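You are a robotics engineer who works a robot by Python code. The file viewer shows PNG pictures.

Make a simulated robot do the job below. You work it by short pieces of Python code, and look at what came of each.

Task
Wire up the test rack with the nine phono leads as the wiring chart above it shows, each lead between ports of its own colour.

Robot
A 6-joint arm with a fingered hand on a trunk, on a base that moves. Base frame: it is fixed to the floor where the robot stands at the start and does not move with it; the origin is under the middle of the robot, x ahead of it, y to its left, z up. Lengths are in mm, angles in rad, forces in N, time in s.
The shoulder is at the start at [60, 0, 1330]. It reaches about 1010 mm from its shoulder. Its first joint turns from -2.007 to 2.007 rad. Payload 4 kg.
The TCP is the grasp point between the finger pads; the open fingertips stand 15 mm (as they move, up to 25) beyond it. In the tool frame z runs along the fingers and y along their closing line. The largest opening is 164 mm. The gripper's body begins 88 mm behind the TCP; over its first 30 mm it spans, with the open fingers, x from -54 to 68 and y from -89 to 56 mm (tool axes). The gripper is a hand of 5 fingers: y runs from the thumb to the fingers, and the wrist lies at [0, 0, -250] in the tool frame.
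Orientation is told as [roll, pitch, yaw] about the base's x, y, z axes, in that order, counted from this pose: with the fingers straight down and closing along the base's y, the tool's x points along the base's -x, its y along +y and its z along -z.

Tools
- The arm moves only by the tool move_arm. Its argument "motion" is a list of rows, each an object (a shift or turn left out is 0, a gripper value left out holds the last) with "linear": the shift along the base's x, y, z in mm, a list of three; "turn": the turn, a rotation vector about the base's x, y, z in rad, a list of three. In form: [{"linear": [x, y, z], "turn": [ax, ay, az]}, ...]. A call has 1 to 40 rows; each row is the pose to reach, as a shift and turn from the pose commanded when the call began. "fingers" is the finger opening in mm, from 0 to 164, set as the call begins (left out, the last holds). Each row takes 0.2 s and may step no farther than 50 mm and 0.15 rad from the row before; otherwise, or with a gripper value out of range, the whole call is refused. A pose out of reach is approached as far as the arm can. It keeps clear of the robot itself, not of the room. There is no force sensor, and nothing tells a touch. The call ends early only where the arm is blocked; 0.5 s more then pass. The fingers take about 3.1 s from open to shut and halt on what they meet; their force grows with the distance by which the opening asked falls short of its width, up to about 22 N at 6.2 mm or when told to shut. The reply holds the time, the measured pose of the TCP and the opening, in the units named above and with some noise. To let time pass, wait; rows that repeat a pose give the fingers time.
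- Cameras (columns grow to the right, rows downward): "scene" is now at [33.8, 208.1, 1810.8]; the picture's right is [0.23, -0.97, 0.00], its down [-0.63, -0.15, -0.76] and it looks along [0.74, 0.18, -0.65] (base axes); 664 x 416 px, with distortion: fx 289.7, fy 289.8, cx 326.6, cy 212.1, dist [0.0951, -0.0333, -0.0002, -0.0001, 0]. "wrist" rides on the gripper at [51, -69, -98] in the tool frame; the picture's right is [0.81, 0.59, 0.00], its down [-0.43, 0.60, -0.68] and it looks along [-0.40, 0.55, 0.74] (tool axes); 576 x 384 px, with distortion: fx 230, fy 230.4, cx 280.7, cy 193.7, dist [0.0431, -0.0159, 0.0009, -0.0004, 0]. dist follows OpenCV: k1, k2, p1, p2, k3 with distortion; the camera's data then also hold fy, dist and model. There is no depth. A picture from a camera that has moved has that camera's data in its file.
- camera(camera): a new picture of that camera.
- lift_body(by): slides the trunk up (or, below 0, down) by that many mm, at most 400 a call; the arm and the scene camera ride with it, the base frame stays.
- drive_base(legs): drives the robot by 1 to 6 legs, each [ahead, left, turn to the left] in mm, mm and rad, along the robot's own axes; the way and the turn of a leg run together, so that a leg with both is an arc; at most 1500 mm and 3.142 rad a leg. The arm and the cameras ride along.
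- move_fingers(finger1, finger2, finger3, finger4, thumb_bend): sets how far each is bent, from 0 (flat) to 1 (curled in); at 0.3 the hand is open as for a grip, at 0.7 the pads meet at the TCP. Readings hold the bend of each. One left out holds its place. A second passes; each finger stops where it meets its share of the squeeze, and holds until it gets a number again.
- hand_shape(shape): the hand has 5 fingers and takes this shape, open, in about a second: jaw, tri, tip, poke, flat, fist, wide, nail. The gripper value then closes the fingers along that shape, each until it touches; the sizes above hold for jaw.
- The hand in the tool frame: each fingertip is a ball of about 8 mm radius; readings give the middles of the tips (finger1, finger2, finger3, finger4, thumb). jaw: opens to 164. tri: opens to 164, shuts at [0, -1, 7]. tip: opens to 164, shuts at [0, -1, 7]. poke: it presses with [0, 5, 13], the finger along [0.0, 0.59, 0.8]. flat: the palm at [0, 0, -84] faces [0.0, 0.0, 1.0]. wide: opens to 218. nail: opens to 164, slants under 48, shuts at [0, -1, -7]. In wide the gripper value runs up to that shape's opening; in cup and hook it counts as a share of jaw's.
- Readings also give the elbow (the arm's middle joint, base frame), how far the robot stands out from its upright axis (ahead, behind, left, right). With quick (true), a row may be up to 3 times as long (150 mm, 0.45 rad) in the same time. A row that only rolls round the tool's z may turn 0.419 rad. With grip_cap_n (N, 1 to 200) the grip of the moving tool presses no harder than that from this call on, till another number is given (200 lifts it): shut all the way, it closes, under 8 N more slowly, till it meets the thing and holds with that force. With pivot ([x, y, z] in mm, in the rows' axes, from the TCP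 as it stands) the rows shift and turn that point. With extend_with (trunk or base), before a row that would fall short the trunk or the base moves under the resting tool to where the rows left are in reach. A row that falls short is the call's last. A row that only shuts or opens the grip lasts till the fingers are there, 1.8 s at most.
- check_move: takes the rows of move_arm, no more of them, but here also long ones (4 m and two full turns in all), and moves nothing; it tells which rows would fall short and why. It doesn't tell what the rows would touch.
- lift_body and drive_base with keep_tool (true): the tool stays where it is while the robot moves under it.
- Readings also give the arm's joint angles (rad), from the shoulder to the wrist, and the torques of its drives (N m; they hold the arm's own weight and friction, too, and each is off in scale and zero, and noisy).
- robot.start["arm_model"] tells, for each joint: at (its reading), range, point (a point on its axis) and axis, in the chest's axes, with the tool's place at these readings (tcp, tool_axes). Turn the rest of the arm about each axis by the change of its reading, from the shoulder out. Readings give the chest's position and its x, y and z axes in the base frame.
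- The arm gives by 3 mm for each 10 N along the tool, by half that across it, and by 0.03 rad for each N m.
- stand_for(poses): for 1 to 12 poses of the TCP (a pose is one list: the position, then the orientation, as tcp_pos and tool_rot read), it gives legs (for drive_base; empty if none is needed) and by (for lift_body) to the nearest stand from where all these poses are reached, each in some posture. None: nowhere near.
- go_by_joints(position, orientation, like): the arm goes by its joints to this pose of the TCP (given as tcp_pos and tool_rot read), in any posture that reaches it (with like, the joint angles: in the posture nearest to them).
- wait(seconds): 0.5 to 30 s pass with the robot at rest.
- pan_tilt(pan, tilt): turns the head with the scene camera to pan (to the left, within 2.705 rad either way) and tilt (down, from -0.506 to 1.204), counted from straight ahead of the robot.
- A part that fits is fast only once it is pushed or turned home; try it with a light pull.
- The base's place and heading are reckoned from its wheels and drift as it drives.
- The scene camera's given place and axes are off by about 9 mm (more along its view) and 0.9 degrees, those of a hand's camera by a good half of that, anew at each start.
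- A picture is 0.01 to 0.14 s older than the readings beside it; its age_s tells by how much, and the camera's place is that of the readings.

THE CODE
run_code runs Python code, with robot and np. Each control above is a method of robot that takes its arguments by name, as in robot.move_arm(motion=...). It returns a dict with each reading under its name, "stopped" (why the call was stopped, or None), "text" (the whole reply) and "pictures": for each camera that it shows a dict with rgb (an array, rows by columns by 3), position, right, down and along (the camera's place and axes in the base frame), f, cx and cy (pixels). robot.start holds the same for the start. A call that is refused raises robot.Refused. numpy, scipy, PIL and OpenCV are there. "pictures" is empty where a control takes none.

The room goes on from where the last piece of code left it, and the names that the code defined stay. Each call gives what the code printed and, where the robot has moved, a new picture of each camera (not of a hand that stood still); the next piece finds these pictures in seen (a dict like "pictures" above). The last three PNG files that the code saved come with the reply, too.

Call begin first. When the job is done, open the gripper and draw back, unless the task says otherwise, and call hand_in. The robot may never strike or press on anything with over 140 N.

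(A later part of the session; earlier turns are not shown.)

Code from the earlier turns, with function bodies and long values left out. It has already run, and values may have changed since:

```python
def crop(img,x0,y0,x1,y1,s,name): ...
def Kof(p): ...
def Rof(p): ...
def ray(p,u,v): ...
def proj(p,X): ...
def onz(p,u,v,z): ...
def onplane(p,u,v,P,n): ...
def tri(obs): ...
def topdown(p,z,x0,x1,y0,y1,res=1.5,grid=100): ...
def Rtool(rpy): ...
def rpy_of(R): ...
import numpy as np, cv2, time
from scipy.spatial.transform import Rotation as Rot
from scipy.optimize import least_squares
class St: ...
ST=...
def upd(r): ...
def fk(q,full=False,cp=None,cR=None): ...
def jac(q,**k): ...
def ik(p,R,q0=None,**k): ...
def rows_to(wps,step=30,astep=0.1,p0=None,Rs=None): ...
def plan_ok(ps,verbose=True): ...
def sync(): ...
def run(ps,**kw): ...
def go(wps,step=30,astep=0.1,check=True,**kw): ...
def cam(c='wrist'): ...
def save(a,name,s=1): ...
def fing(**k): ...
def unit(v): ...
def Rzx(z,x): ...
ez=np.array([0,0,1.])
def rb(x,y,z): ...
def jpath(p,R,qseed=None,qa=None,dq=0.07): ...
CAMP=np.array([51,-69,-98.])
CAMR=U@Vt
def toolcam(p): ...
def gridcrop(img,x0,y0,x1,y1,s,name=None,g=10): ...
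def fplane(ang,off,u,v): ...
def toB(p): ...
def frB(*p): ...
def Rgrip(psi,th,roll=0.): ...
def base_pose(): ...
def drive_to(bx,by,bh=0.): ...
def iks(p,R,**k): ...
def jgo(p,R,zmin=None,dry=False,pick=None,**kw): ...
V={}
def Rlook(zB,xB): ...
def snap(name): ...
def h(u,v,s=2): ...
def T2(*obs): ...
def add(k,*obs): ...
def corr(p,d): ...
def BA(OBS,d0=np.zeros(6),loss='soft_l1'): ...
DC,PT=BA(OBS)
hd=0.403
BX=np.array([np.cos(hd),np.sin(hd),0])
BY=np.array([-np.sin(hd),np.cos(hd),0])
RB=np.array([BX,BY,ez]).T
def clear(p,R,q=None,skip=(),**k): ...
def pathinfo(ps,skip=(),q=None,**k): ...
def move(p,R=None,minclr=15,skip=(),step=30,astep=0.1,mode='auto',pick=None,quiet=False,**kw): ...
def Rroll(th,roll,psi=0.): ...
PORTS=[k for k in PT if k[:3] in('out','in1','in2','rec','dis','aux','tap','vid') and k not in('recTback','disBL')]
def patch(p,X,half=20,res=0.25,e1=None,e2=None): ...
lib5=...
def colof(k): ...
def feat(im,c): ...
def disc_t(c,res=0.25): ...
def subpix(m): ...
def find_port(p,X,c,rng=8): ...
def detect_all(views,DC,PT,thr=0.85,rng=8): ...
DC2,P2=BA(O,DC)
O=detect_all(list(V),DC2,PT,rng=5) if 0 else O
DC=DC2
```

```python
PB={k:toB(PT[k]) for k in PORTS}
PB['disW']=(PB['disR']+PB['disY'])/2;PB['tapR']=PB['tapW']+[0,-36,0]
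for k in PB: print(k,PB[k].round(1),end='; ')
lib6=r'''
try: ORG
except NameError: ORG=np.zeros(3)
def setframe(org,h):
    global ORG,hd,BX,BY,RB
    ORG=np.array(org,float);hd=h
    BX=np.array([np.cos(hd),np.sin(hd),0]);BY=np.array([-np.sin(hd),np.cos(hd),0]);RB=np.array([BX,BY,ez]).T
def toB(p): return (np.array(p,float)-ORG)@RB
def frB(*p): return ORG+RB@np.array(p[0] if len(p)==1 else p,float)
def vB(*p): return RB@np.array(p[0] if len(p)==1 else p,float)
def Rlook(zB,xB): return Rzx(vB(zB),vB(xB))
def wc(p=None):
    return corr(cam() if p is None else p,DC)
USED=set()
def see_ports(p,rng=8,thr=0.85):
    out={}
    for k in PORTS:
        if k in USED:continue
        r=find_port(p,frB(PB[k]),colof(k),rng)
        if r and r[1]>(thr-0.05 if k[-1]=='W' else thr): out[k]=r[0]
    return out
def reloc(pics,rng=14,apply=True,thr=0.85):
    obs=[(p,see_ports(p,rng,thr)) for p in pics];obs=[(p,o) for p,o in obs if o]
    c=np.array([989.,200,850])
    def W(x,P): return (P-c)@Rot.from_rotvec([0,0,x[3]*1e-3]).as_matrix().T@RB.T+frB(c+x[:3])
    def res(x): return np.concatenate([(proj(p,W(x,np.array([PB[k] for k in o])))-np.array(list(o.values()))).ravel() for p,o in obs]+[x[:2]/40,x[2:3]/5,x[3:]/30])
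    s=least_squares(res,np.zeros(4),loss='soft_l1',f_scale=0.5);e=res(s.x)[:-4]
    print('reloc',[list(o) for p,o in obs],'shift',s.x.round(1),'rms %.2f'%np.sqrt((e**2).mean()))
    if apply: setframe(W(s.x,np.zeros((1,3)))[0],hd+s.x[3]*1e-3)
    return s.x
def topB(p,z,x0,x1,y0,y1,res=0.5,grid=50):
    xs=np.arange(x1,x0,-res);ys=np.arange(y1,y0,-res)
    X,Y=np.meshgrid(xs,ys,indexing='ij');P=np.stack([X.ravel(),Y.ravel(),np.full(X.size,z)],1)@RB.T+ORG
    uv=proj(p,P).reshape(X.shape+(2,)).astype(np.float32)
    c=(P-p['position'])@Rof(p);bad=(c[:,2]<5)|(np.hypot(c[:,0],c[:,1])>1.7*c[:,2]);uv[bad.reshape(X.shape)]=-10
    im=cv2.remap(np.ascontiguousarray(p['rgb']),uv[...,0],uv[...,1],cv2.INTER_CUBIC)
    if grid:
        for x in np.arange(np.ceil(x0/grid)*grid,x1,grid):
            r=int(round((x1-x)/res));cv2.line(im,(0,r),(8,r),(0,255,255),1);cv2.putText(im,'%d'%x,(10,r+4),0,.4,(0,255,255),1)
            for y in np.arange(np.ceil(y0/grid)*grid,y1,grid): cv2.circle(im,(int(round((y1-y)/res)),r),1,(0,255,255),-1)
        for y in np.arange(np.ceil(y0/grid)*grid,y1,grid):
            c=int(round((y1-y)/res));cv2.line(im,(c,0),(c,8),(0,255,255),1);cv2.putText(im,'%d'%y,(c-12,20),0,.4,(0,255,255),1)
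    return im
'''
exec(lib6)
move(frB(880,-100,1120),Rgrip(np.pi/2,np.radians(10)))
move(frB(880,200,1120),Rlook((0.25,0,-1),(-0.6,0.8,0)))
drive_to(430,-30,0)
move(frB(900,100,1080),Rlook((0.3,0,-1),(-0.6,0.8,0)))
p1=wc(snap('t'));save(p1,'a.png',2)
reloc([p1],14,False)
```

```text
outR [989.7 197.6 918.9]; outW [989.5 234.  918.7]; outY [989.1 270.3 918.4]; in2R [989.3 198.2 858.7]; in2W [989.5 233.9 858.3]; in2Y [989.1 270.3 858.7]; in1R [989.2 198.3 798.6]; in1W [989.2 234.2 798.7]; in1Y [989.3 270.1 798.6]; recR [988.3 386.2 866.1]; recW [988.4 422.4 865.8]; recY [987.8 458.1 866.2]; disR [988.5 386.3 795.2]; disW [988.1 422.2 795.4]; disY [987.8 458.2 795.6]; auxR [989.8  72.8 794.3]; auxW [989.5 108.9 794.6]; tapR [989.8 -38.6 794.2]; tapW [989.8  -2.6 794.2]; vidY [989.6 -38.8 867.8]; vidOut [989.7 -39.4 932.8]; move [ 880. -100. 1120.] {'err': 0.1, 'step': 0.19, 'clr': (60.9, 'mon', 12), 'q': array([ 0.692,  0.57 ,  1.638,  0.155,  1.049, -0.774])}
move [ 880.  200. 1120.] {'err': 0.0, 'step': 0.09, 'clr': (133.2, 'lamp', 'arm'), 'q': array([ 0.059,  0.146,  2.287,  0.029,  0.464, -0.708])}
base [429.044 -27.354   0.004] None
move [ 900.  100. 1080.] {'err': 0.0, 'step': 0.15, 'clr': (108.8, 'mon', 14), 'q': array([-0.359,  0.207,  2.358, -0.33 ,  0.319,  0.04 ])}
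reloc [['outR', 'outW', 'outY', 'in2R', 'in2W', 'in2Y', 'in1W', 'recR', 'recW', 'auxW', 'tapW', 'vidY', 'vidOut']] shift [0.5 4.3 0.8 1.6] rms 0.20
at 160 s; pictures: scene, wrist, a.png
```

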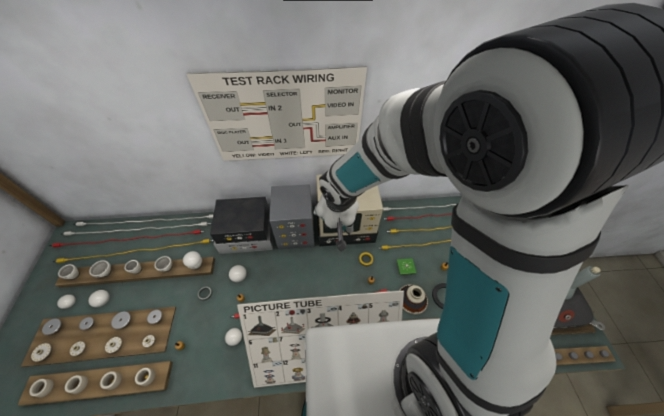

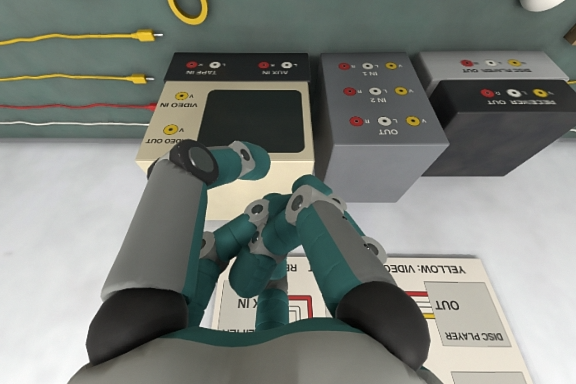

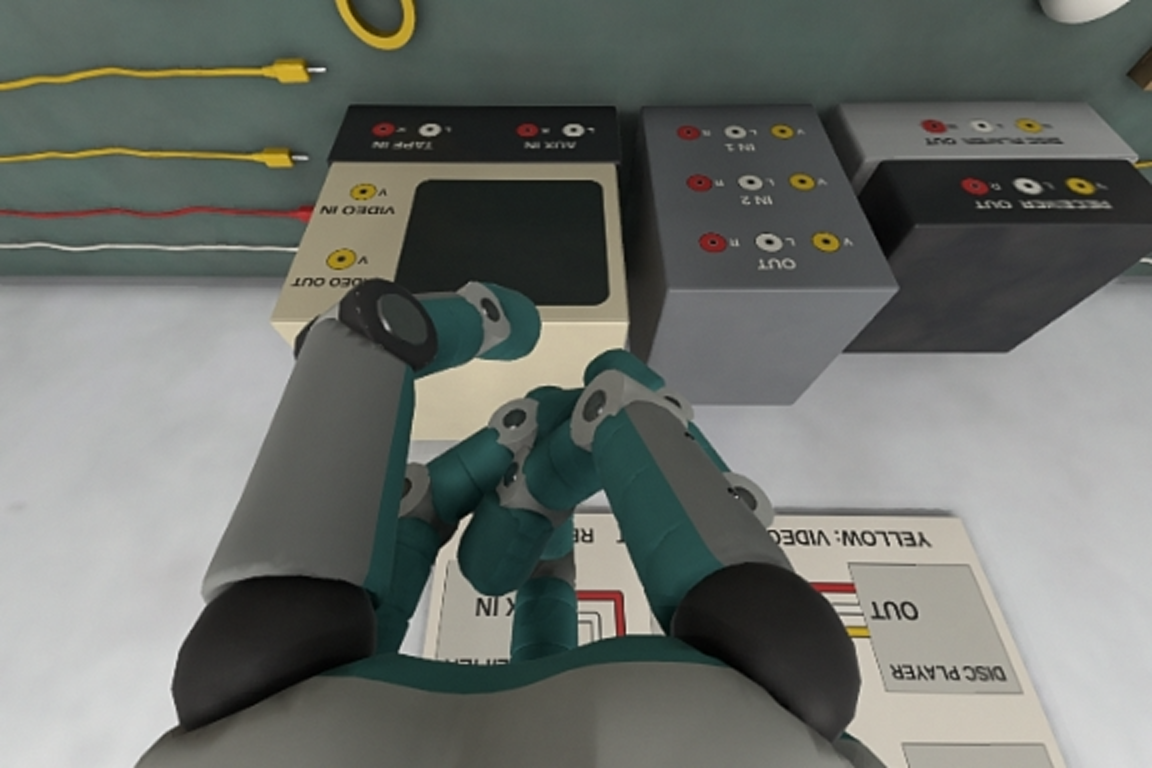

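```python
reloc([p1])
move(frB(900,-150,1080),Rgrip(np.pi/2,np.radians(15)))
move(frB(960,-130,850),Rgrip(np.pi/2,np.radians(30)));snap('r')
move(frB(975,-130,800),Rgrip(np.pi/2,np.radians(35)));snap('s')
move(frB(940,-115,810),Rgrip(np.pi/2+0.6,np.radians(10)),minclr=10);snap('u')
for k,n in zip('rsu','abc'):gridcrop(V[k]['rgb'],170,30,410,230,5,n+'.png')
```

```text
reloc [['outR', 'outW', 'outY', 'in2R', 'in2W', 'in2Y', 'in1W', 'recR', 'recW', 'auxW', 'tapW', 'vidY', 'vidOut']] shift [0.5 4.3 0.8 1.6] rms 0.20
move [ 900. -150. 1080.] {'err': 0.1, 'step': 0.2, 'clr': (105.7, 'lamp', 'arm'), 'q': array([ 0.422,  0.382,  2.084,  0.333,  0.813, -0.667])}
move [ 960. -130.  850.] {'err': 0.0, 'step': 0.09, 'clr': (39.6, 'mon', 12), 'q': array([ 0.442,  1.098,  1.654,  0.711,  0.766, -1.053])}
move [ 975. -130.  800.] {'err': 0.0, 'step': 0.1, 'clr': (20.9, 'table', 14), 'q': array([ 0.463,  1.285,  1.456,  0.748,  0.856, -1.092])}
move [ 940. -115.  810.] {'err': 0.0, 'step': 0.09, 'clr': (11.1, 'mon', 0), 'q': array([ 0.247,  1.087,  1.747,  0.266,  0.453, -1.093])}
at 170 s; pictures: scene, wrist, a.png, b.png, c.png
```

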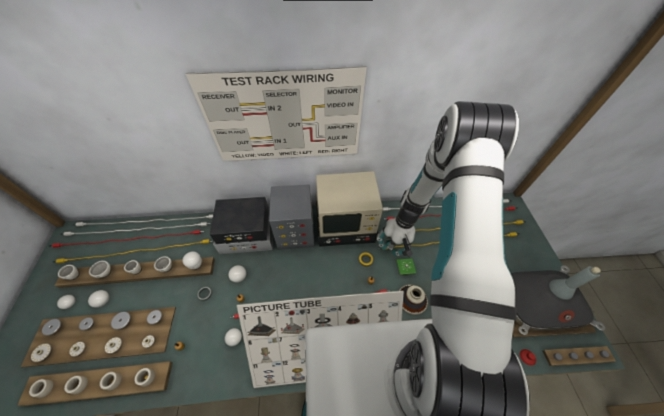

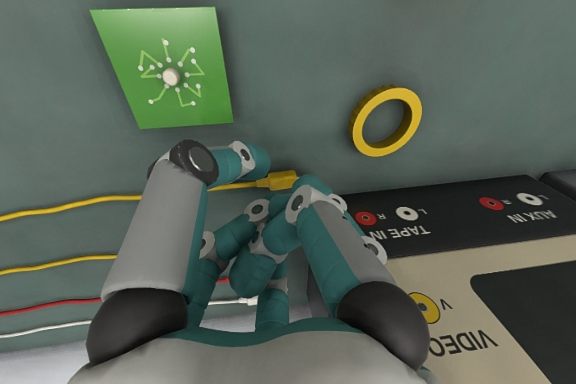

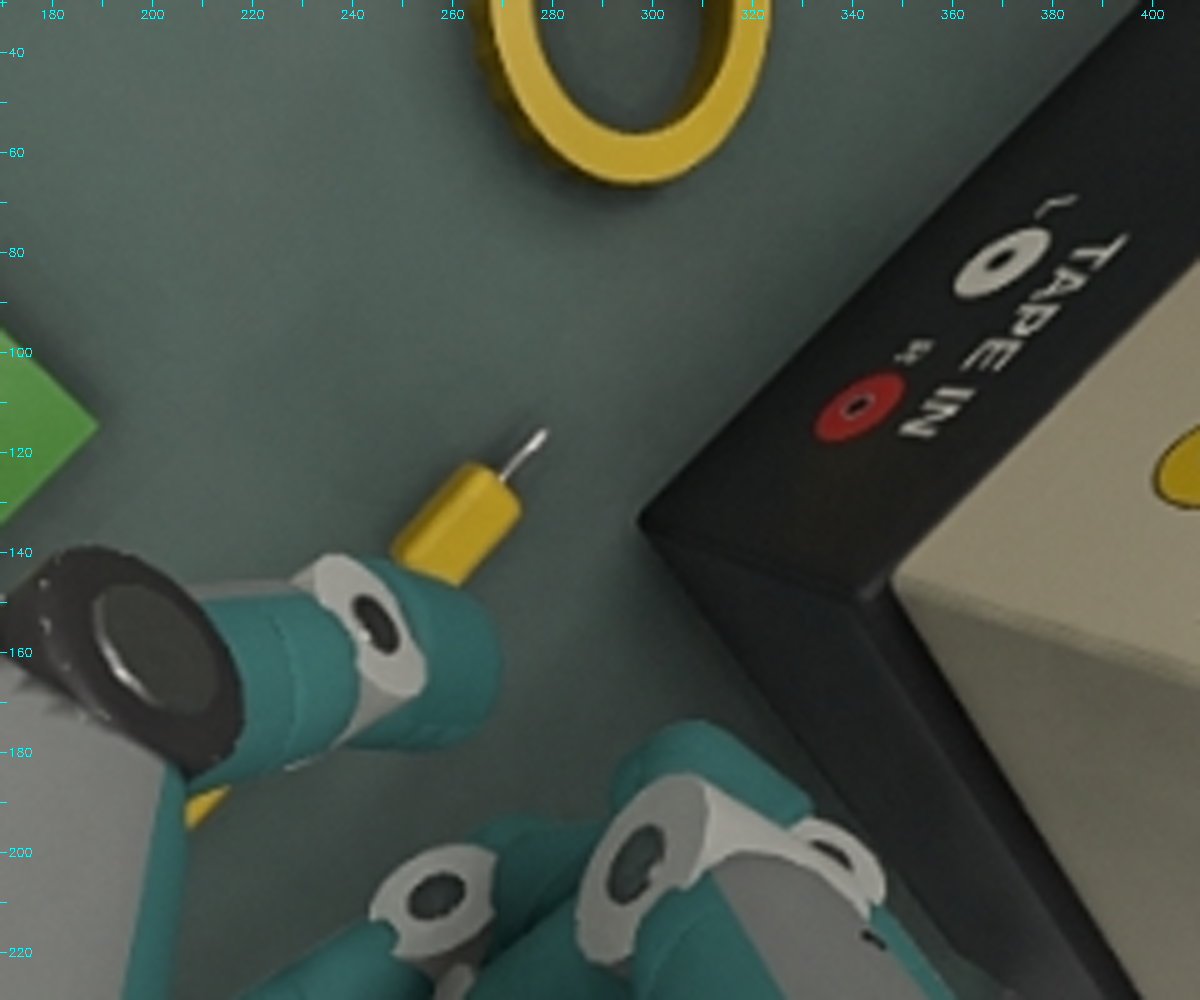

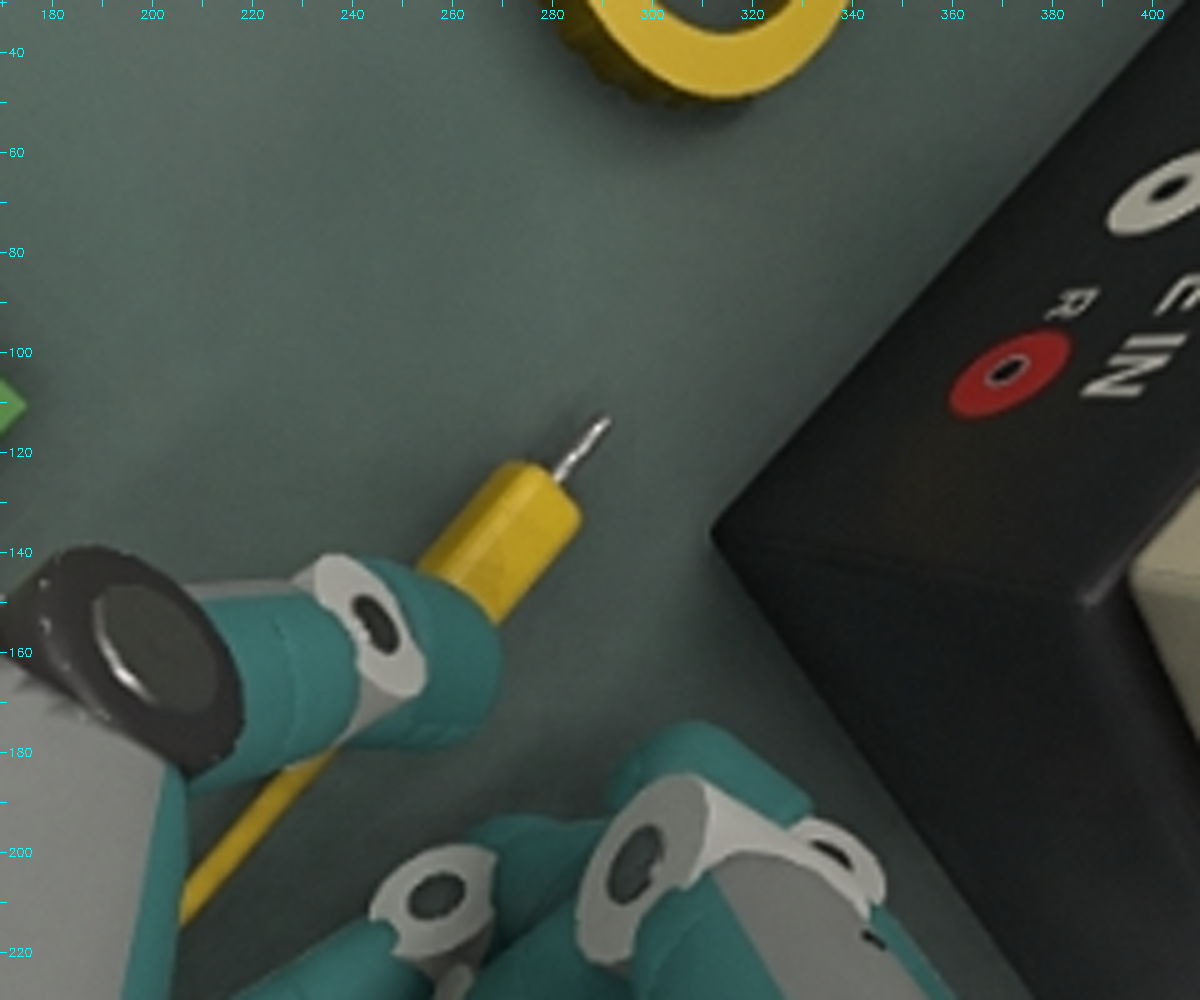

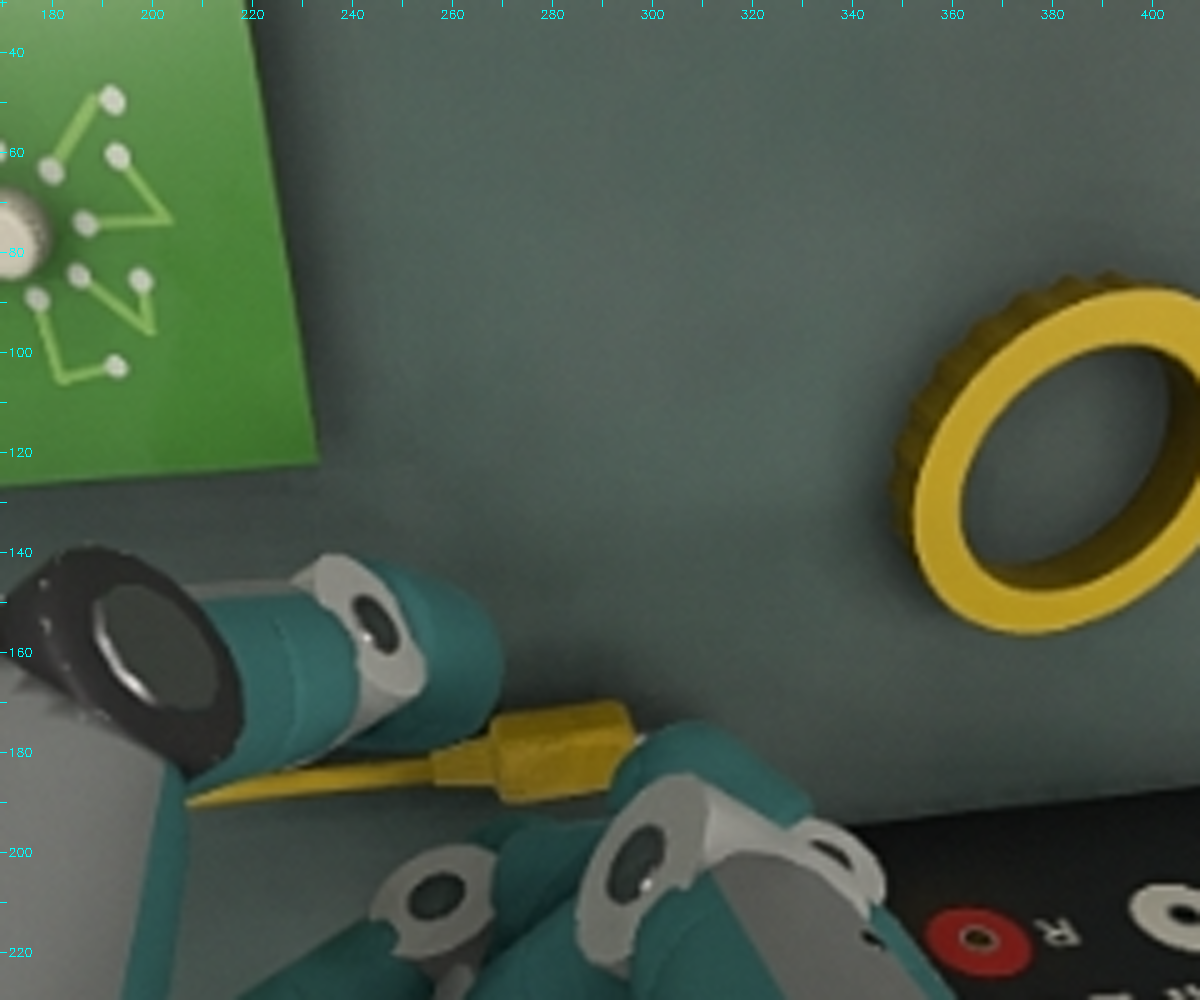

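```python
move(frB(975,-140,810),Rgrip(np.pi/2+0.3,np.radians(20)),quiet=True,minclr=10)
move(frB(1000,-135,800),Rgrip(np.pi/2+0.3,np.radians(30)),quiet=True,minclr=8);snap('v')
move(frB(1000,-150,810),Rgrip(np.pi/2,np.radians(35),0.45),quiet=True,minclr=8);snap('w')
move(frB(980,-160,820),Rgrip(np.pi/2,np.radians(30)),quiet=True,minclr=8)
ims=[topB(corr(V[k],DC),766,935,990,-135,-65,0.125,10) for k in 'suvw']
save(np.vstack([np.hstack(ims[:2]),np.hstack(ims[2:])]),'a.png')
for k in 'suvw':print(k,toB(corr(V[k],DC)['position']))
gridcrop(V['v']['rgb'],200,40,320,160,8,'b.png');gridcrop(V['w']['rgb'],200,40,340,180,7,'c.png')
```

```text
s [ 896.849 -141.434  918.972]
u [ 852.863 -125.123  921.833]
v [ 926.595 -160.089  917.715]
w [ 982.918 -163.374  950.108]
at 177 s; pictures: scene, wrist, a.png, b.png, c.png
```

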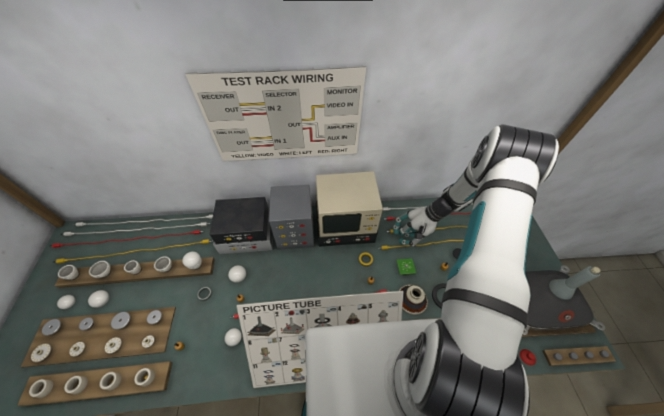

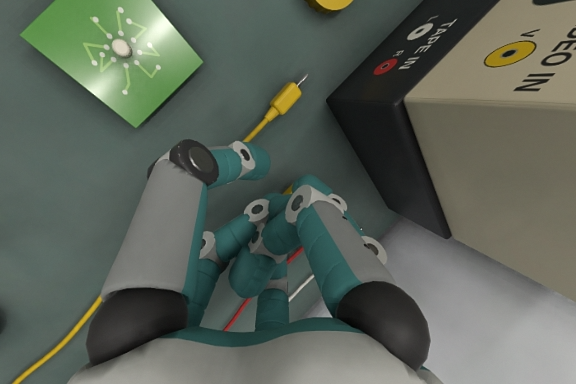

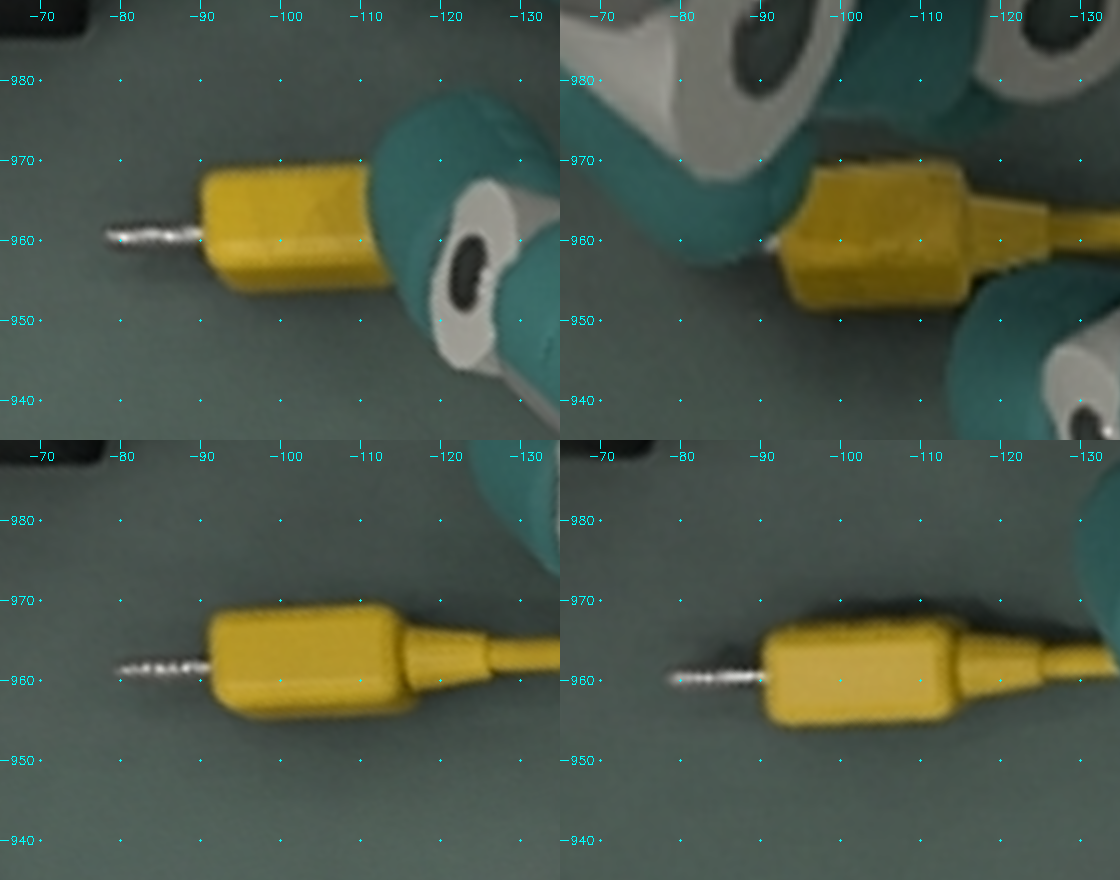

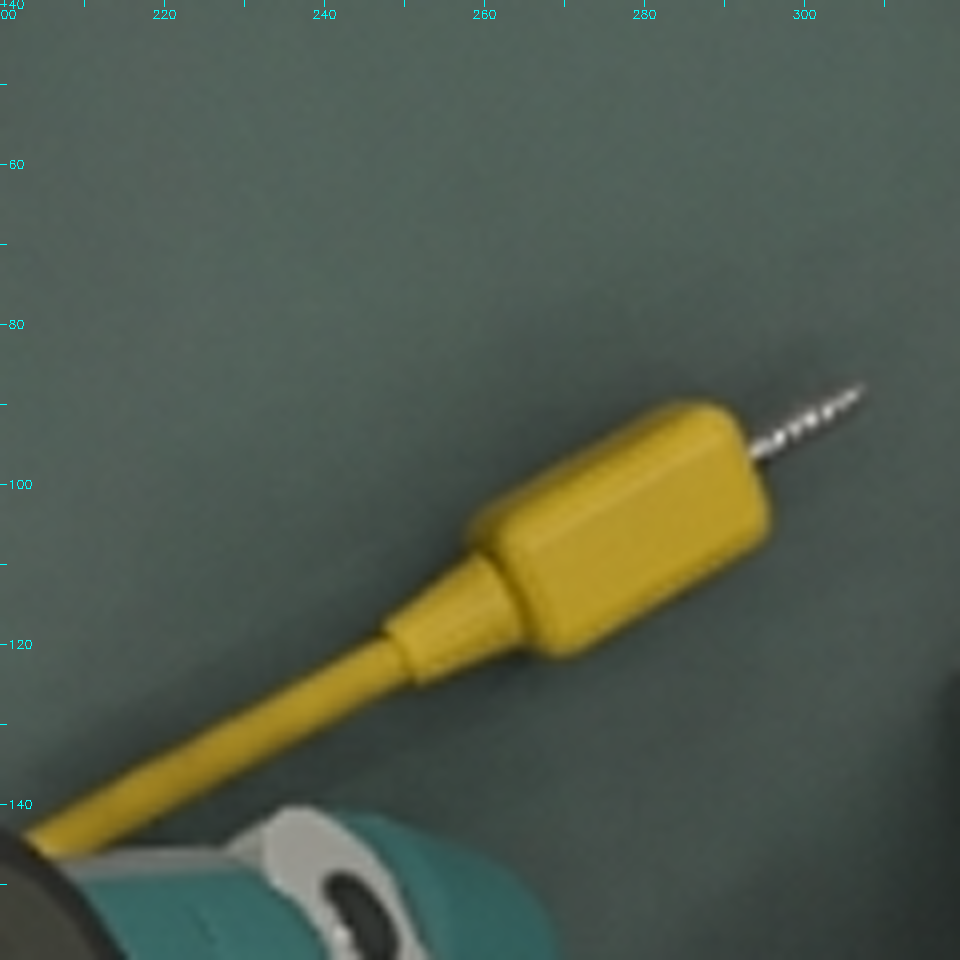

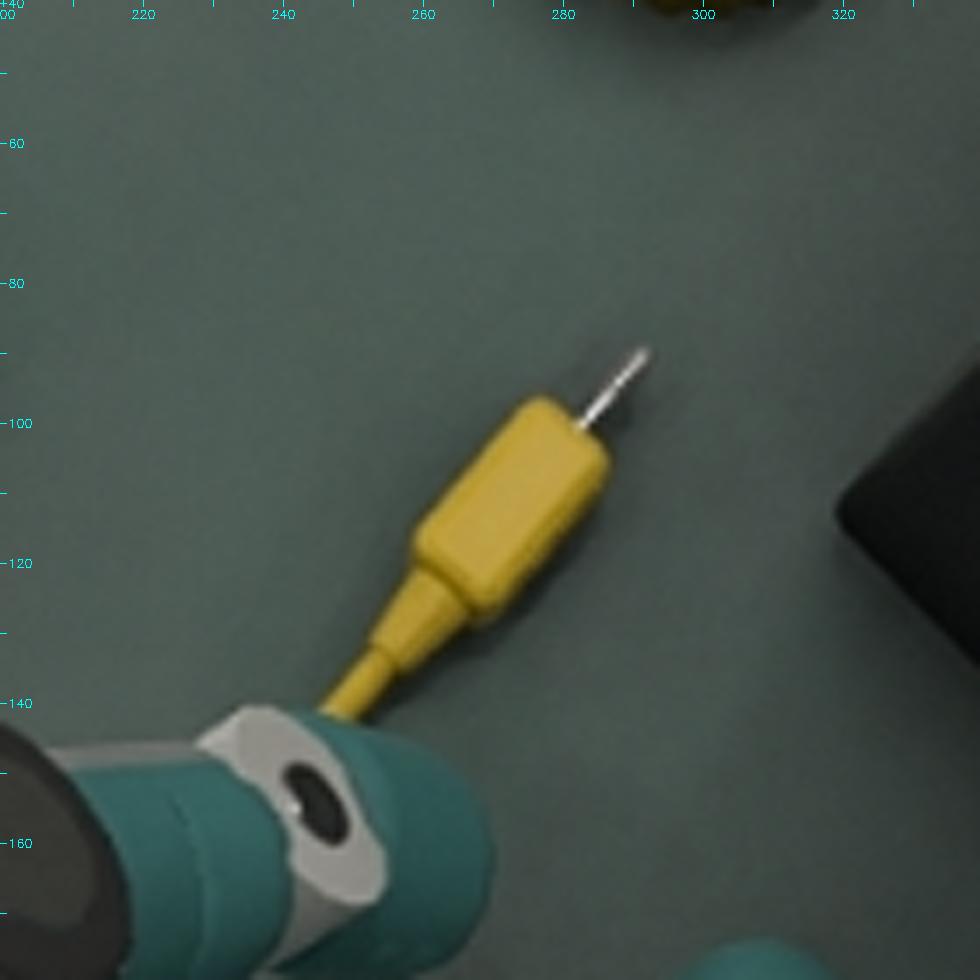

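```python
move(frB(960,-170,900),Rgrip(np.pi/2,np.radians(30)),quiet=True)
def show(t):print(t,ST.bend,ST.tips.tolist())
fing(finger3=0.5,thumb_bend=0.5)
for i in range(2):fing(finger2=1.0);show('f2 curl')
A=cam()
upd(robot.hand_shape(shape='fist'));upd(robot.wait(seconds=2));show('fist');Bq=cam()
upd(robot.hand_shape(shape='poke'));upd(robot.wait(seconds=2));show('poke');C=cam()
save(np.hstack([gridcrop(p['rgb'],160,110,410,350,2,None,20) for p in (A,Bq,C)]),'a.png')
```

```text
f2 curl [1.0, 0.79, 0.5, 0.89, 0.5] [[-19.0, 7.1, -51.0], [-3.4, -3.9, -7.8], [-29.1, 39.0, 6.9], [14.6, 4.1, -28.3], [0.5, -49.2, 6.4]]
f2 curl [1.0, 0.79, 0.5, 0.9, 0.5] [[-20.6, 7.3, -51.5], [-2.5, -3.8, -9.3], [-29.1, 39.0, 6.9], [15.6, 3.3, -26.7], [0.5, -49.2, 6.4]]
fist [0.94, 0.85, 0.84, 1.0, 0.77] [[-31.1, 24.4, -31.3], [-10.3, -4.1, -20.2], [-6.6, -27.3, -16.4], [35.2, 1.3, -49.6], [0.7, 4.1, -8.8]]
poke [0.75, 0.76, 0.76, 0.76, 0.82] [[25.5, -8.4, -32.5], [15.5, 22.5, -31.6], [-15.9, 21.0, -31.8], [-26.7, -8.0, -32.5], [-0.1, 0.1, 7.4]]
at 189 s; pictures: scene, wrist, a.png
```

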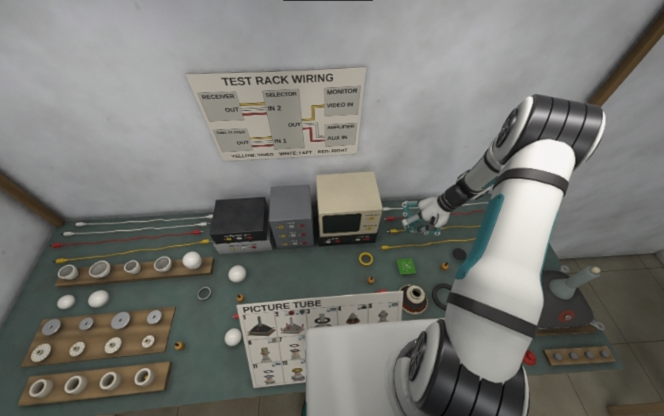

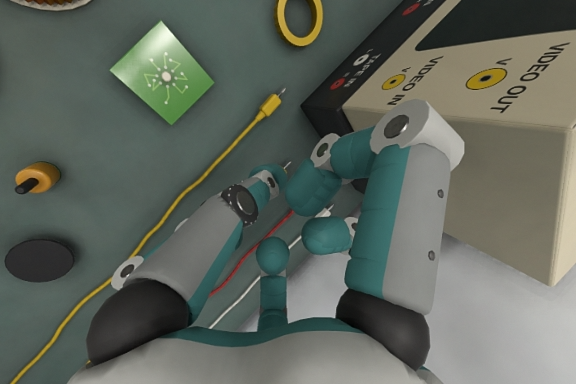

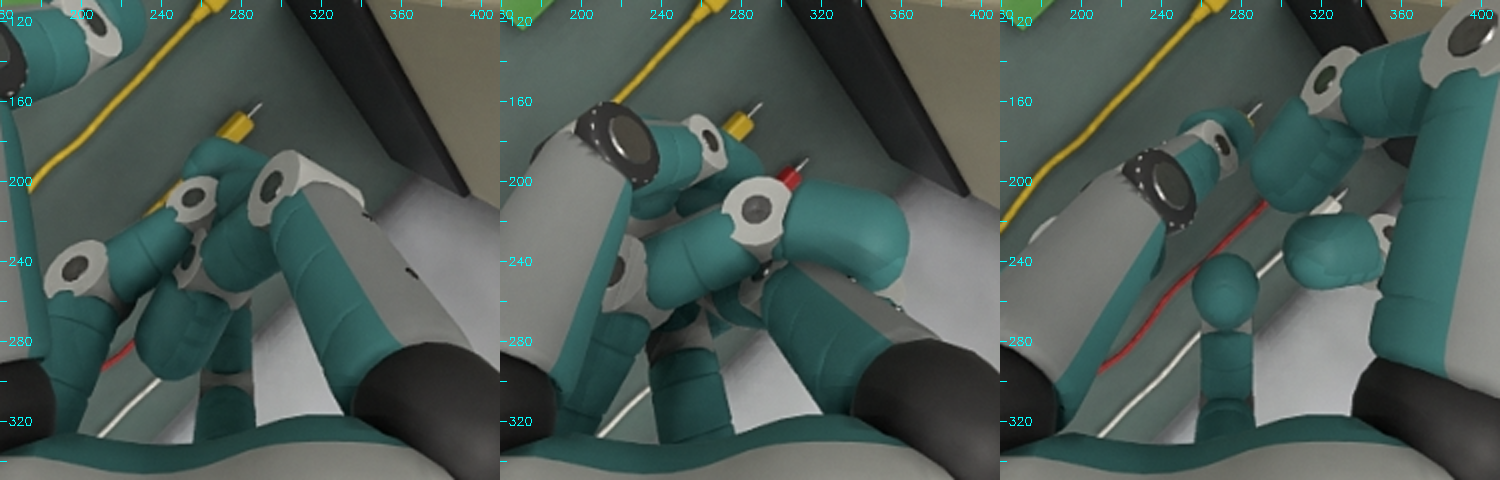

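```python
def setup_hand():
    upd(robot.hand_shape(shape='tip'));upd(robot.wait(seconds=1.5))
    fing(finger1=0.75);fing(finger1=1.0);fing(finger1=1.0);fing(finger1=1.0)
    fing(finger4=0.75);fing(finger4=0.88);fing(finger4=0.88);fing(finger4=0.88);show('setup')
setup_hand()
fing(finger2=0.6,finger3=0.6,thumb_bend=0.5)
for b in (0.6,0.63,0.66,0.68,0.70,0.72):
    fing(finger2=b,finger3=b);show(b)
fing(finger2=0.68,finger3=0.68)
for b in (0.55,0.58,0.6,0.62,0.64,0.66):
    fing(thumb_bend=b);show(('th',b))
```

```text
setup [1.0, 0.3, 0.3, 0.86, 0.33] [[-19.4, 7.7, -47.3], [52.7, 72.9, 6.9], [-53.8, 74.0, 5.7], [13.3, 4.8, -20.8], [-0.3, -89.7, 4.9]]
0.6 [1.0, 0.6, 0.6, 0.86, 0.5] [[-19.4, 7.7, -47.3], [17.1, 23.1, 7.2], [-17.8, 23.0, 6.9], [13.3, 4.8, -20.8], [0.5, -49.3, 6.0]]
0.63 [1.0, 0.63, 0.63, 0.86, 0.5] [[-19.4, 7.7, -47.3], [13.3, 18.3, 6.1], [-12.5, 18.7, 7.3], [13.3, 4.8, -20.8], [0.5, -49.3, 6.0]]
0.66 [1.0, 0.66, 0.66, 0.86, 0.5] [[-19.4, 7.7, -47.3], [9.3, 12.8, 7.4], [-10.2, 13.5, 7.0], [13.3, 4.8, -20.8], [0.5, -49.3, 6.0]]
0.68 [1.0, 0.68, 0.68, 0.86, 0.5] [[-19.4, 7.7, -47.3], [7.0, 10.5, 7.4], [-7.9, 10.0, 7.7], [13.3, 4.8, -20.8], [0.5, -49.3, 6.0]]
0.7 [1.0, 0.69, 0.69, 0.86, 0.5] [[-19.4, 7.7, -47.3], [6.8, 7.6, 7.0], [-7.3, 6.9, 6.9], [13.3, 4.8, -20.8], [0.5, -49.3, 6.0]]
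0.72 [1.0, 0.71, 0.71, 0.86, 0.5] [[-19.4, 7.7, -47.3], [5.8, 3.7, 5.9], [-5.4, 3.4, 6.4], [12.8, 4.9, -20.6], [0.3, -46.0, 4.8]]
('th', 0.55) [1.0, 0.68, 0.68, 0.86, 0.55] [[-19.4, 7.7, -47.3], [8.3, 8.6, 6.9], [-8.2, 10.4, 7.1], [12.8, 4.9, -20.6], [0.1, -38.8, 6.0]]
('th', 0.58) [1.0, 0.68, 0.68, 0.86, 0.58] [[-19.4, 7.7, -47.3], [8.3, 8.6, 6.9], [-8.2, 10.4, 7.1], [12.8, 4.9, -20.6], [0.0, -32.2, 5.0]]
('th', 0.6) [1.0, 0.68, 0.68, 0.86, 0.6] [[-19.4, 7.7, -47.3], [8.3, 8.6, 6.9], [-8.2, 10.4, 7.1], [12.8, 4.9, -20.6], [-0.2, -26.3, 4.0]]
('th', 0.62) [1.0, 0.68, 0.68, 0.86, 0.63] [[-19.4, 7.7, -47.3], [8.3, 8.6, 6.9], [-8.2, 10.4, 7.1], [12.8, 4.9, -20.6], [0.3, -20.5, 4.4]]
('th', 0.64) [1.0, 0.68, 0.68, 0.86, 0.65] [[-19.4, 7.7, -47.3], [8.3, 8.6, 6.9], [-8.2, 10.4, 7.1], [12.8, 4.9, -20.6], [0.3, -17.0, 3.8]]
('th', 0.66) [1.0, 0.68, 0.68, 0.86, 0.68] [[-19.4, 7.7, -47.3], [8.3, 8.6, 6.9], [-8.2, 10.4, 7.1], [12.8, 4.9, -20.6], [0.4, -12.7, 4.4]]
at 215 s; pictures: scene, wrist
```

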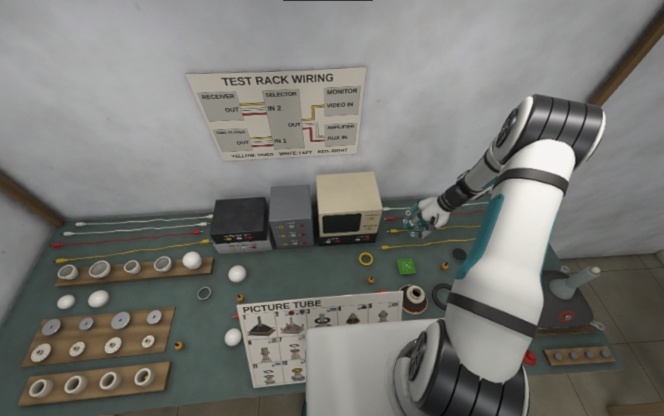

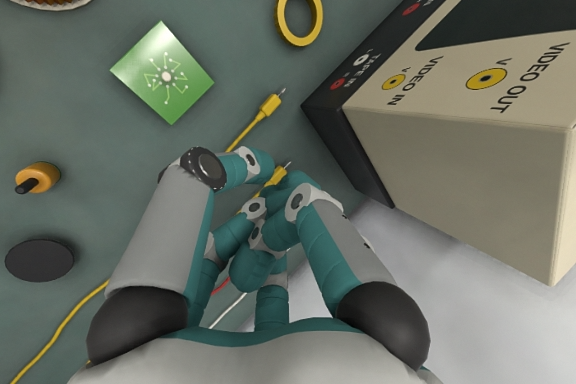

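```python
lib7=r'''
from scipy.ndimage import map_coordinates, gaussian_filter
from scipy.spatial import ConvexHull
DIM=dict(L=24.,W=12.,rho=2.,pin=14.)
def fib(n):
    i=np.arange(n)+.5;z=1-2*i/n;a=np.pi*(1+5**.5)*i;s=np.sqrt(1-z*z);return np.c_[s*np.cos(a),s*np.sin(a),z]
SPH=fib(150)
def body_pts(D=None):
    D=D or DIM;r=D['rho'];w=D['W']/2-r
    C=np.array([[x,y,z] for x in(-D['L']+r,-r) for y in(-w,w) for z in(-w,w)])
    return (C[:,None]+r*SPH[None]).reshape(-1,3)
def ring(x,r,n=24):
    a=np.arange(n)*2*np.pi/n;return np.c_[np.full(n,x),r*np.cos(a),r*np.sin(a)]
def boot_pts(): return np.vstack([ring(-DIM['L'],4.5),ring(-DIM['L']-10,3)])
def pin_pts(): return np.vstack([ring(0,1.65),np.array([DIM['pin']-1.65,0,0])+1.65*SPH])
def sil(p,o,R,M,sp=1.0):
    """outline samples: model points, image points, outward normals"""
    uv=proj(p,o+M@R.T);hv=ConvexHull(uv).vertices;P=uv[hv];Q=M[hv]
    d=np.roll(P,-1,0)-P;l=np.linalg.norm(d,axis=1);cs=np.r_[0,np.cumsum(l)]
    s=np.arange(0,cs[-1],sp);i=np.searchsorted(cs,s,'right')-1;t=((s-cs[i])/l[i])[:,None]
    X=Q[i]+(np.roll(Q,-1,0)[i]-Q[i])*t;n=np.c_[d[i,1],-d[i,0]]/l[i,None]
    return X,proj(p,o+X@R.T),n
def pfeat(im,c):
    f=im.astype(np.float32);r,g,b=f[...,0],f[...,1],f[...,2]
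    if c=='R':return np.clip((r-g+15)/(r+g+40)*1.8,-.1,1)
    if c=='Y':return np.clip((r-b+10)/(r+b+40)*1.8,-.1,1)
    return np.clip((np.minimum(r,b)-np.maximum(g-r,0)*2.0)/140,-.1,1)
def edges(F,uv,n,rng):
    t=np.arange(-rng-1,rng+1.01,0.25);S=uv[:,None]+t[None,:,None]*n[:,None]
    f=map_coordinates(F,[S[...,1],S[...,0]],order=1,mode='nearest')
    g=f[:,:-8]-f[:,8:];tt=t[4:-4];g=g*np.exp(-.5*(tt/(rng*1.2))**2)[None]**0.3
    j=g.argmax(1);k=np.arange(len(j));jj=np.clip(j,1,g.shape[1]-2)
    a,b,c=g[k,jj-1],g[k,jj],g[k,jj+1];off=tt[jj]+.25*np.clip(.5*(a-c)/(a-2*b+c-1e-9),-1,1)
    return off,np.where((j>0)&(j<g.shape[1]-1),b,0)
def inside(uv,poly):
    hl=cv2.convexHull(poly.astype(np.float32))
    return np.array([cv2.pointPolygonTest(hl,(float(a),float(b)),True) for a,b in uv])
def fit_plug(pics,c,posef,x0,sig,rngs=(5,3,2,1.5,1.5),occ=None,gmin=0.15,extra=None):
    """posef(x)->(o,R) in the pictures' frame"""
    x=np.array(x0,float);x0=x.copy();Fs=[gaussian_filter(pfeat(p['rgb'],c),0.5) for p in pics];M=body_pts()
    for rng in rngs:
        o,R=posef(x);data=[]
        for p,F in zip(pics,Fs):
            X,uv,n=sil(p,o,R,M);off,g=edges(F,uv,n,rng)
            ok=(g>gmin)&(inside(uv,proj(p,o+boot_pts()@R.T))<-1)
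            if c=='W':ok&=inside(uv,proj(p,o+pin_pts()@R.T))<-0.7
            if occ is not None: ok&=~occ(p,uv)
            data.append((p,X[ok],uv[ok]+off[ok,None]*n[ok],n[ok],len(ok)))
        def res(x):
            o,R=posef(x);r=[((proj(p,o+X@R.T)-e)*n).sum(1) for p,X,e,n,_ in data if len(X)]
            return np.concatenate(r+[(x-x0)/np.array(sig)*.5]+([extra(x)] if extra else []))
        x=least_squares(res,x,loss='cauchy',f_scale=max(.35,rng/4)).x
    n=sum(len(d[1]) for d in data);r=res(x)[:n]
    return x,dict(n=n,tot=sum(d[4] for d in data),inl=int((np.abs(r)<.6).sum()),med=round(float(np.median(np.abs(r))),2) if n else -1),data
def overlay(p,o,R,half=36,s=8,data=None,ctr=None,marks=()):
    c=proj(p,o-8*R[:,0])[0] if ctr is None else np.array(ctr);x0=int(np.clip(c[0]-half,0,p['rgb'].shape[1]-2*half));y0=int(np.clip(c[1]-half,0,p['rgb'].shape[0]-2*half))
    im=p['rgb'][y0:y0+2*half,x0:x0+2*half];g=min(2.5,210/max(60,np.percentile(im,99)))
    a=cv2.resize(np.clip(im*g,0,255).astype(np.uint8),None,fx=s,fy=s,interpolation=cv2.INTER_CUBIC)
    f=lambda uv:((np.array(uv)-[x0,y0]+.5)*s-.5).round().astype(int)
    for M in (body_pts(),pin_pts(),boot_pts()):
        for q in f(sil(p,o,R,M,1.0)[1]):cv2.circle(a,tuple(map(int,q)),1,(0,90,255),-1)
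    if data is not None:
        for q in f(data[2]):cv2.circle(a,tuple(map(int,q)),1,(255,0,255),-1)
    for m in marks: cv2.drawMarker(a,tuple(map(int,f(m))),(0,255,0),cv2.MARKER_CROSS,9,1)
    return a
ZT=760.
def Ryaw(psi): return RB@Rot.from_rotvec([0,0,psi]).as_matrix()
def on_table(x): return frB(x[0],x[1],ZT+DIM['W']/2),Ryaw(x[2])
'''
exec(lib7)
pics=[corr(V[k],DC) for k in 'svwu']
pf=lambda x:(frB(x[0],x[1],x[3]),Ryaw(x[2]))
for L,Wd in [(24,12),(24,12.5),(23,12),(25,12),(24,11.5),(24,13)]:
    DIM.update(L=L,W=Wd);x,inf,data=fit_plug(pics,'Y',pf,[961,-91.5,1.6,766],[10,10,.3,10]);print(L,Wd,x,inf)
DIM.update(L=24,W=12)
ims=[]
for p in pics:
    x,inf,data=fit_plug([p],'Y',on_table,[961,-91.5,1.6],[10,10,.3]);print(x,inf);ims.append(overlay(p,*on_table(x),data=data[0]))
save(np.vstack([np.hstack(ims[:2]),np.hstack(ims[2:])]),'a.png')
```

```text
24 12 [962.139 -91.352   1.629 763.211] {'n': 266, 'tot': 397, 'inl': 177, 'med': 0.37}
24 12.5 [960.917 -92.223   1.63  765.022] {'n': 270, 'tot': 407, 'inl': 141, 'med': 0.55}
23 12 [962.09  -91.589   1.631 763.333] {'n': 251, 'tot': 385, 'inl': 176, 'med': 0.33}
25 12 [961.314 -91.57    1.623 764.897] {'n': 269, 'tot': 409, 'inl': 159, 'med': 0.47}
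24 11.5 [961.502 -91.549   1.631 764.974] {'n': 250, 'tot': 391, 'inl': 144, 'med': 0.43}
24 13 [960.792 -92.484   1.615 764.965] {'n': 260, 'tot': 415, 'inl': 170, 'med': 0.32}
[960.955 -91.297   1.609] {'n': 78, 'tot': 104, 'inl': 76, 'med': 0.1}
[961.847 -92.889   1.617] {'n': 93, 'tot': 112, 'inl': 83, 'med': 0.18}
[960.874 -91.644   1.584] {'n': 79, 'tot': 94, 'inl': 51, 'med': 0.4}
[959.843 -92.88    1.583] {'n': 68, 'tot': 91, 'inl': 44, 'med': 0.42}
at 215 s; pictures: a.png
```

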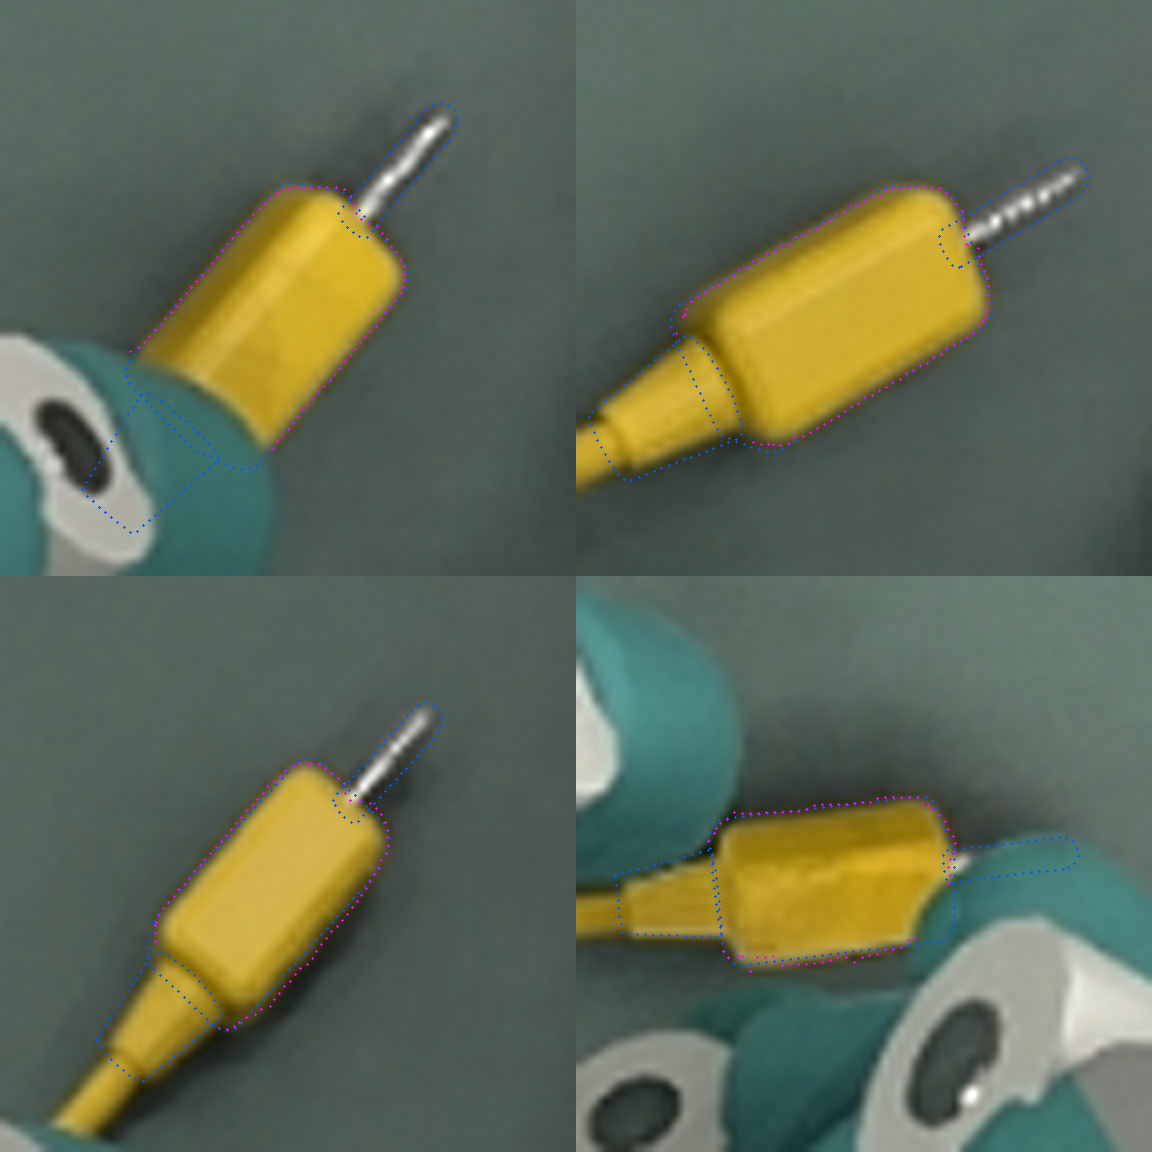

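```python
DIM['H']=12.
def body_pts(D=None):
    D=D or DIM;r=D['rho'];w=D['W']/2-r;hh=D['H']/2-r
    C=np.array([[x,y,z] for x in(-D['L']+r,-r) for y in(-w,w) for z in(-hh,hh)])
    return (C[:,None]+r*SPH[None]).reshape(-1,3)
pics=[corr(V[k],DC) for k in 'rsvwu']+[corr(seen['wrist'],DC)]
def score(D):
    DIM.update(D);tot=[]
    for p in pics[:5]:
        x,inf,data=fit_plug([p],'Y',on_table,[961,-92,1.61],[10,10,.05],rngs=(3,2,1.5));tot.append(inf['med'])
    return round(np.mean(tot),3),tot
for D in [dict(L=23,W=12,H=12,rho=2),dict(L=22,W=12,H=12,rho=2),dict(L=23,W=12,H=12,rho=1.2),dict(L=23,W=11.5,H=11.5,rho=1),dict(L=23,W=11.5,H=13,rho=2),dict(L=23,W=12,H=13,rho=2),dict(L=23,W=11,H=14,rho=2),dict(L=22.5,W=12,H=12,rho=1.5),dict(L=23.5,W=12,H=12,rho=1.5)]:
    print(D,score(D))
```

```text
{'L': 23, 'W': 12, 'H': 12, 'rho': 2} (np.float64(0.222), [0.12, 0.11, 0.14, 0.39, 0.35])
{'L': 22, 'W': 12, 'H': 12, 'rho': 2} (np.float64(0.222), [0.12, 0.1, 0.11, 0.41, 0.37])
{'L': 23, 'W': 12, 'H': 12, 'rho': 1.2} (np.float64(0.282), [0.21, 0.31, 0.3, 0.34, 0.25])
{'L': 23, 'W': 11.5, 'H': 11.5, 'rho': 1} (np.float64(0.252), [0.16, 0.09, 0.18, 0.45, 0.38])
{'L': 23, 'W': 11.5, 'H': 13, 'rho': 2} (np.float64(0.25), [0.14, 0.1, 0.16, 0.52, 0.33])
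{'L': 23, 'W': 12, 'H': 13, 'rho': 2} (np.float64(0.238), [0.15, 0.26, 0.22, 0.36, 0.2])
{'L': 23, 'W': 11, 'H': 14, 'rho': 2} (np.float64(0.326), [0.2, 0.13, 0.3, 0.63, 0.37])
{'L': 22.5, 'W': 12, 'H': 12, 'rho': 1.5} (np.float64(0.244), [0.13, 0.23, 0.26, 0.31, 0.29])
{'L': 23.5, 'W': 12, 'H': 12, 'rho': 1.5} (np.float64(0.26), [0.15, 0.23, 0.26, 0.39, 0.27])
at 215 s; pictures: none, as the robot has not moved
```

```python
DIM.update(L=22.5,W=12,H=12,rho=1.8)
ks=list(V)
A=np.vstack([np.c_[V[k]['Rt'],np.eye(3)] for k in ks]);b=np.concatenate([V[k]['position']-V[k]['tcp'] for k in ks])
x=np.linalg.lstsq(A,b,rcond=None)[0];print(x,(A@x-b).std())
def rr(x): return np.concatenate([Rot.from_matrix(Rot.from_rotvec(x[3:]).as_matrix()@V[k]['Rt']@CAMR@Rot.from_rotvec(x[:3]).as_matrix()@Rof(V[k]).T).as_rotvec() for k in ks])
s=least_squares(rr,np.zeros(6));print(s.x*1e3,rr(s.x).std()*1e3)
CAMP=x[:3].copy();CAMR=CAMR@Rot.from_rotvec(s.x[:3]).as_matrix()
def tool_of(p):
    Rt=Rof(p)@CAMR.T;return p['position']-Rt@CAMP,Rt
def tcam(p): return corr(toolcam(p),DC)
W=cam();T=tcam(W);print(T['position'])
def draw_tips(W,tips,s=8,box=(220,120,340,230)):
    T=tcam(W);x0,y0,x1,y1=box;a=gridcrop(np.clip(W['rgb']*1.4,0,255).astype(np.uint8),x0,y0,x1,y1,s)
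    for t in tips:
        uv=proj(T,t+8*SPH);hl=cv2.convexHull((((uv-[x0,y0]+.5)*s)).astype(np.int32));cv2.polylines(a,[hl],True,(255,0,0),1)
    return a
save(draw_tips(W,ST.tips[[1,2,4]]),'a.png');save(draw_tips(V['s'],V['s']['tips'],4,(200,120,360,320)),'b.png')
print(tool_of(W)[0]-ST.cmdp,Rot.from_matrix(tool_of(W)[1]@ST.cmdR.T).as_rotvec())
```

```text
[ 50.444 -69.553 -98.148  -1.17   -1.119   0.127] 0.7277615922000203
[-3.113 -0.663 -0.145 -0.256  0.541  0.601] 1.2565426761442837
[  59.23   -75.689 -104.763]
[-2.105 -0.901  1.432] [-0.    -0.     0.002]
at 215 s; pictures: a.png, b.png
```

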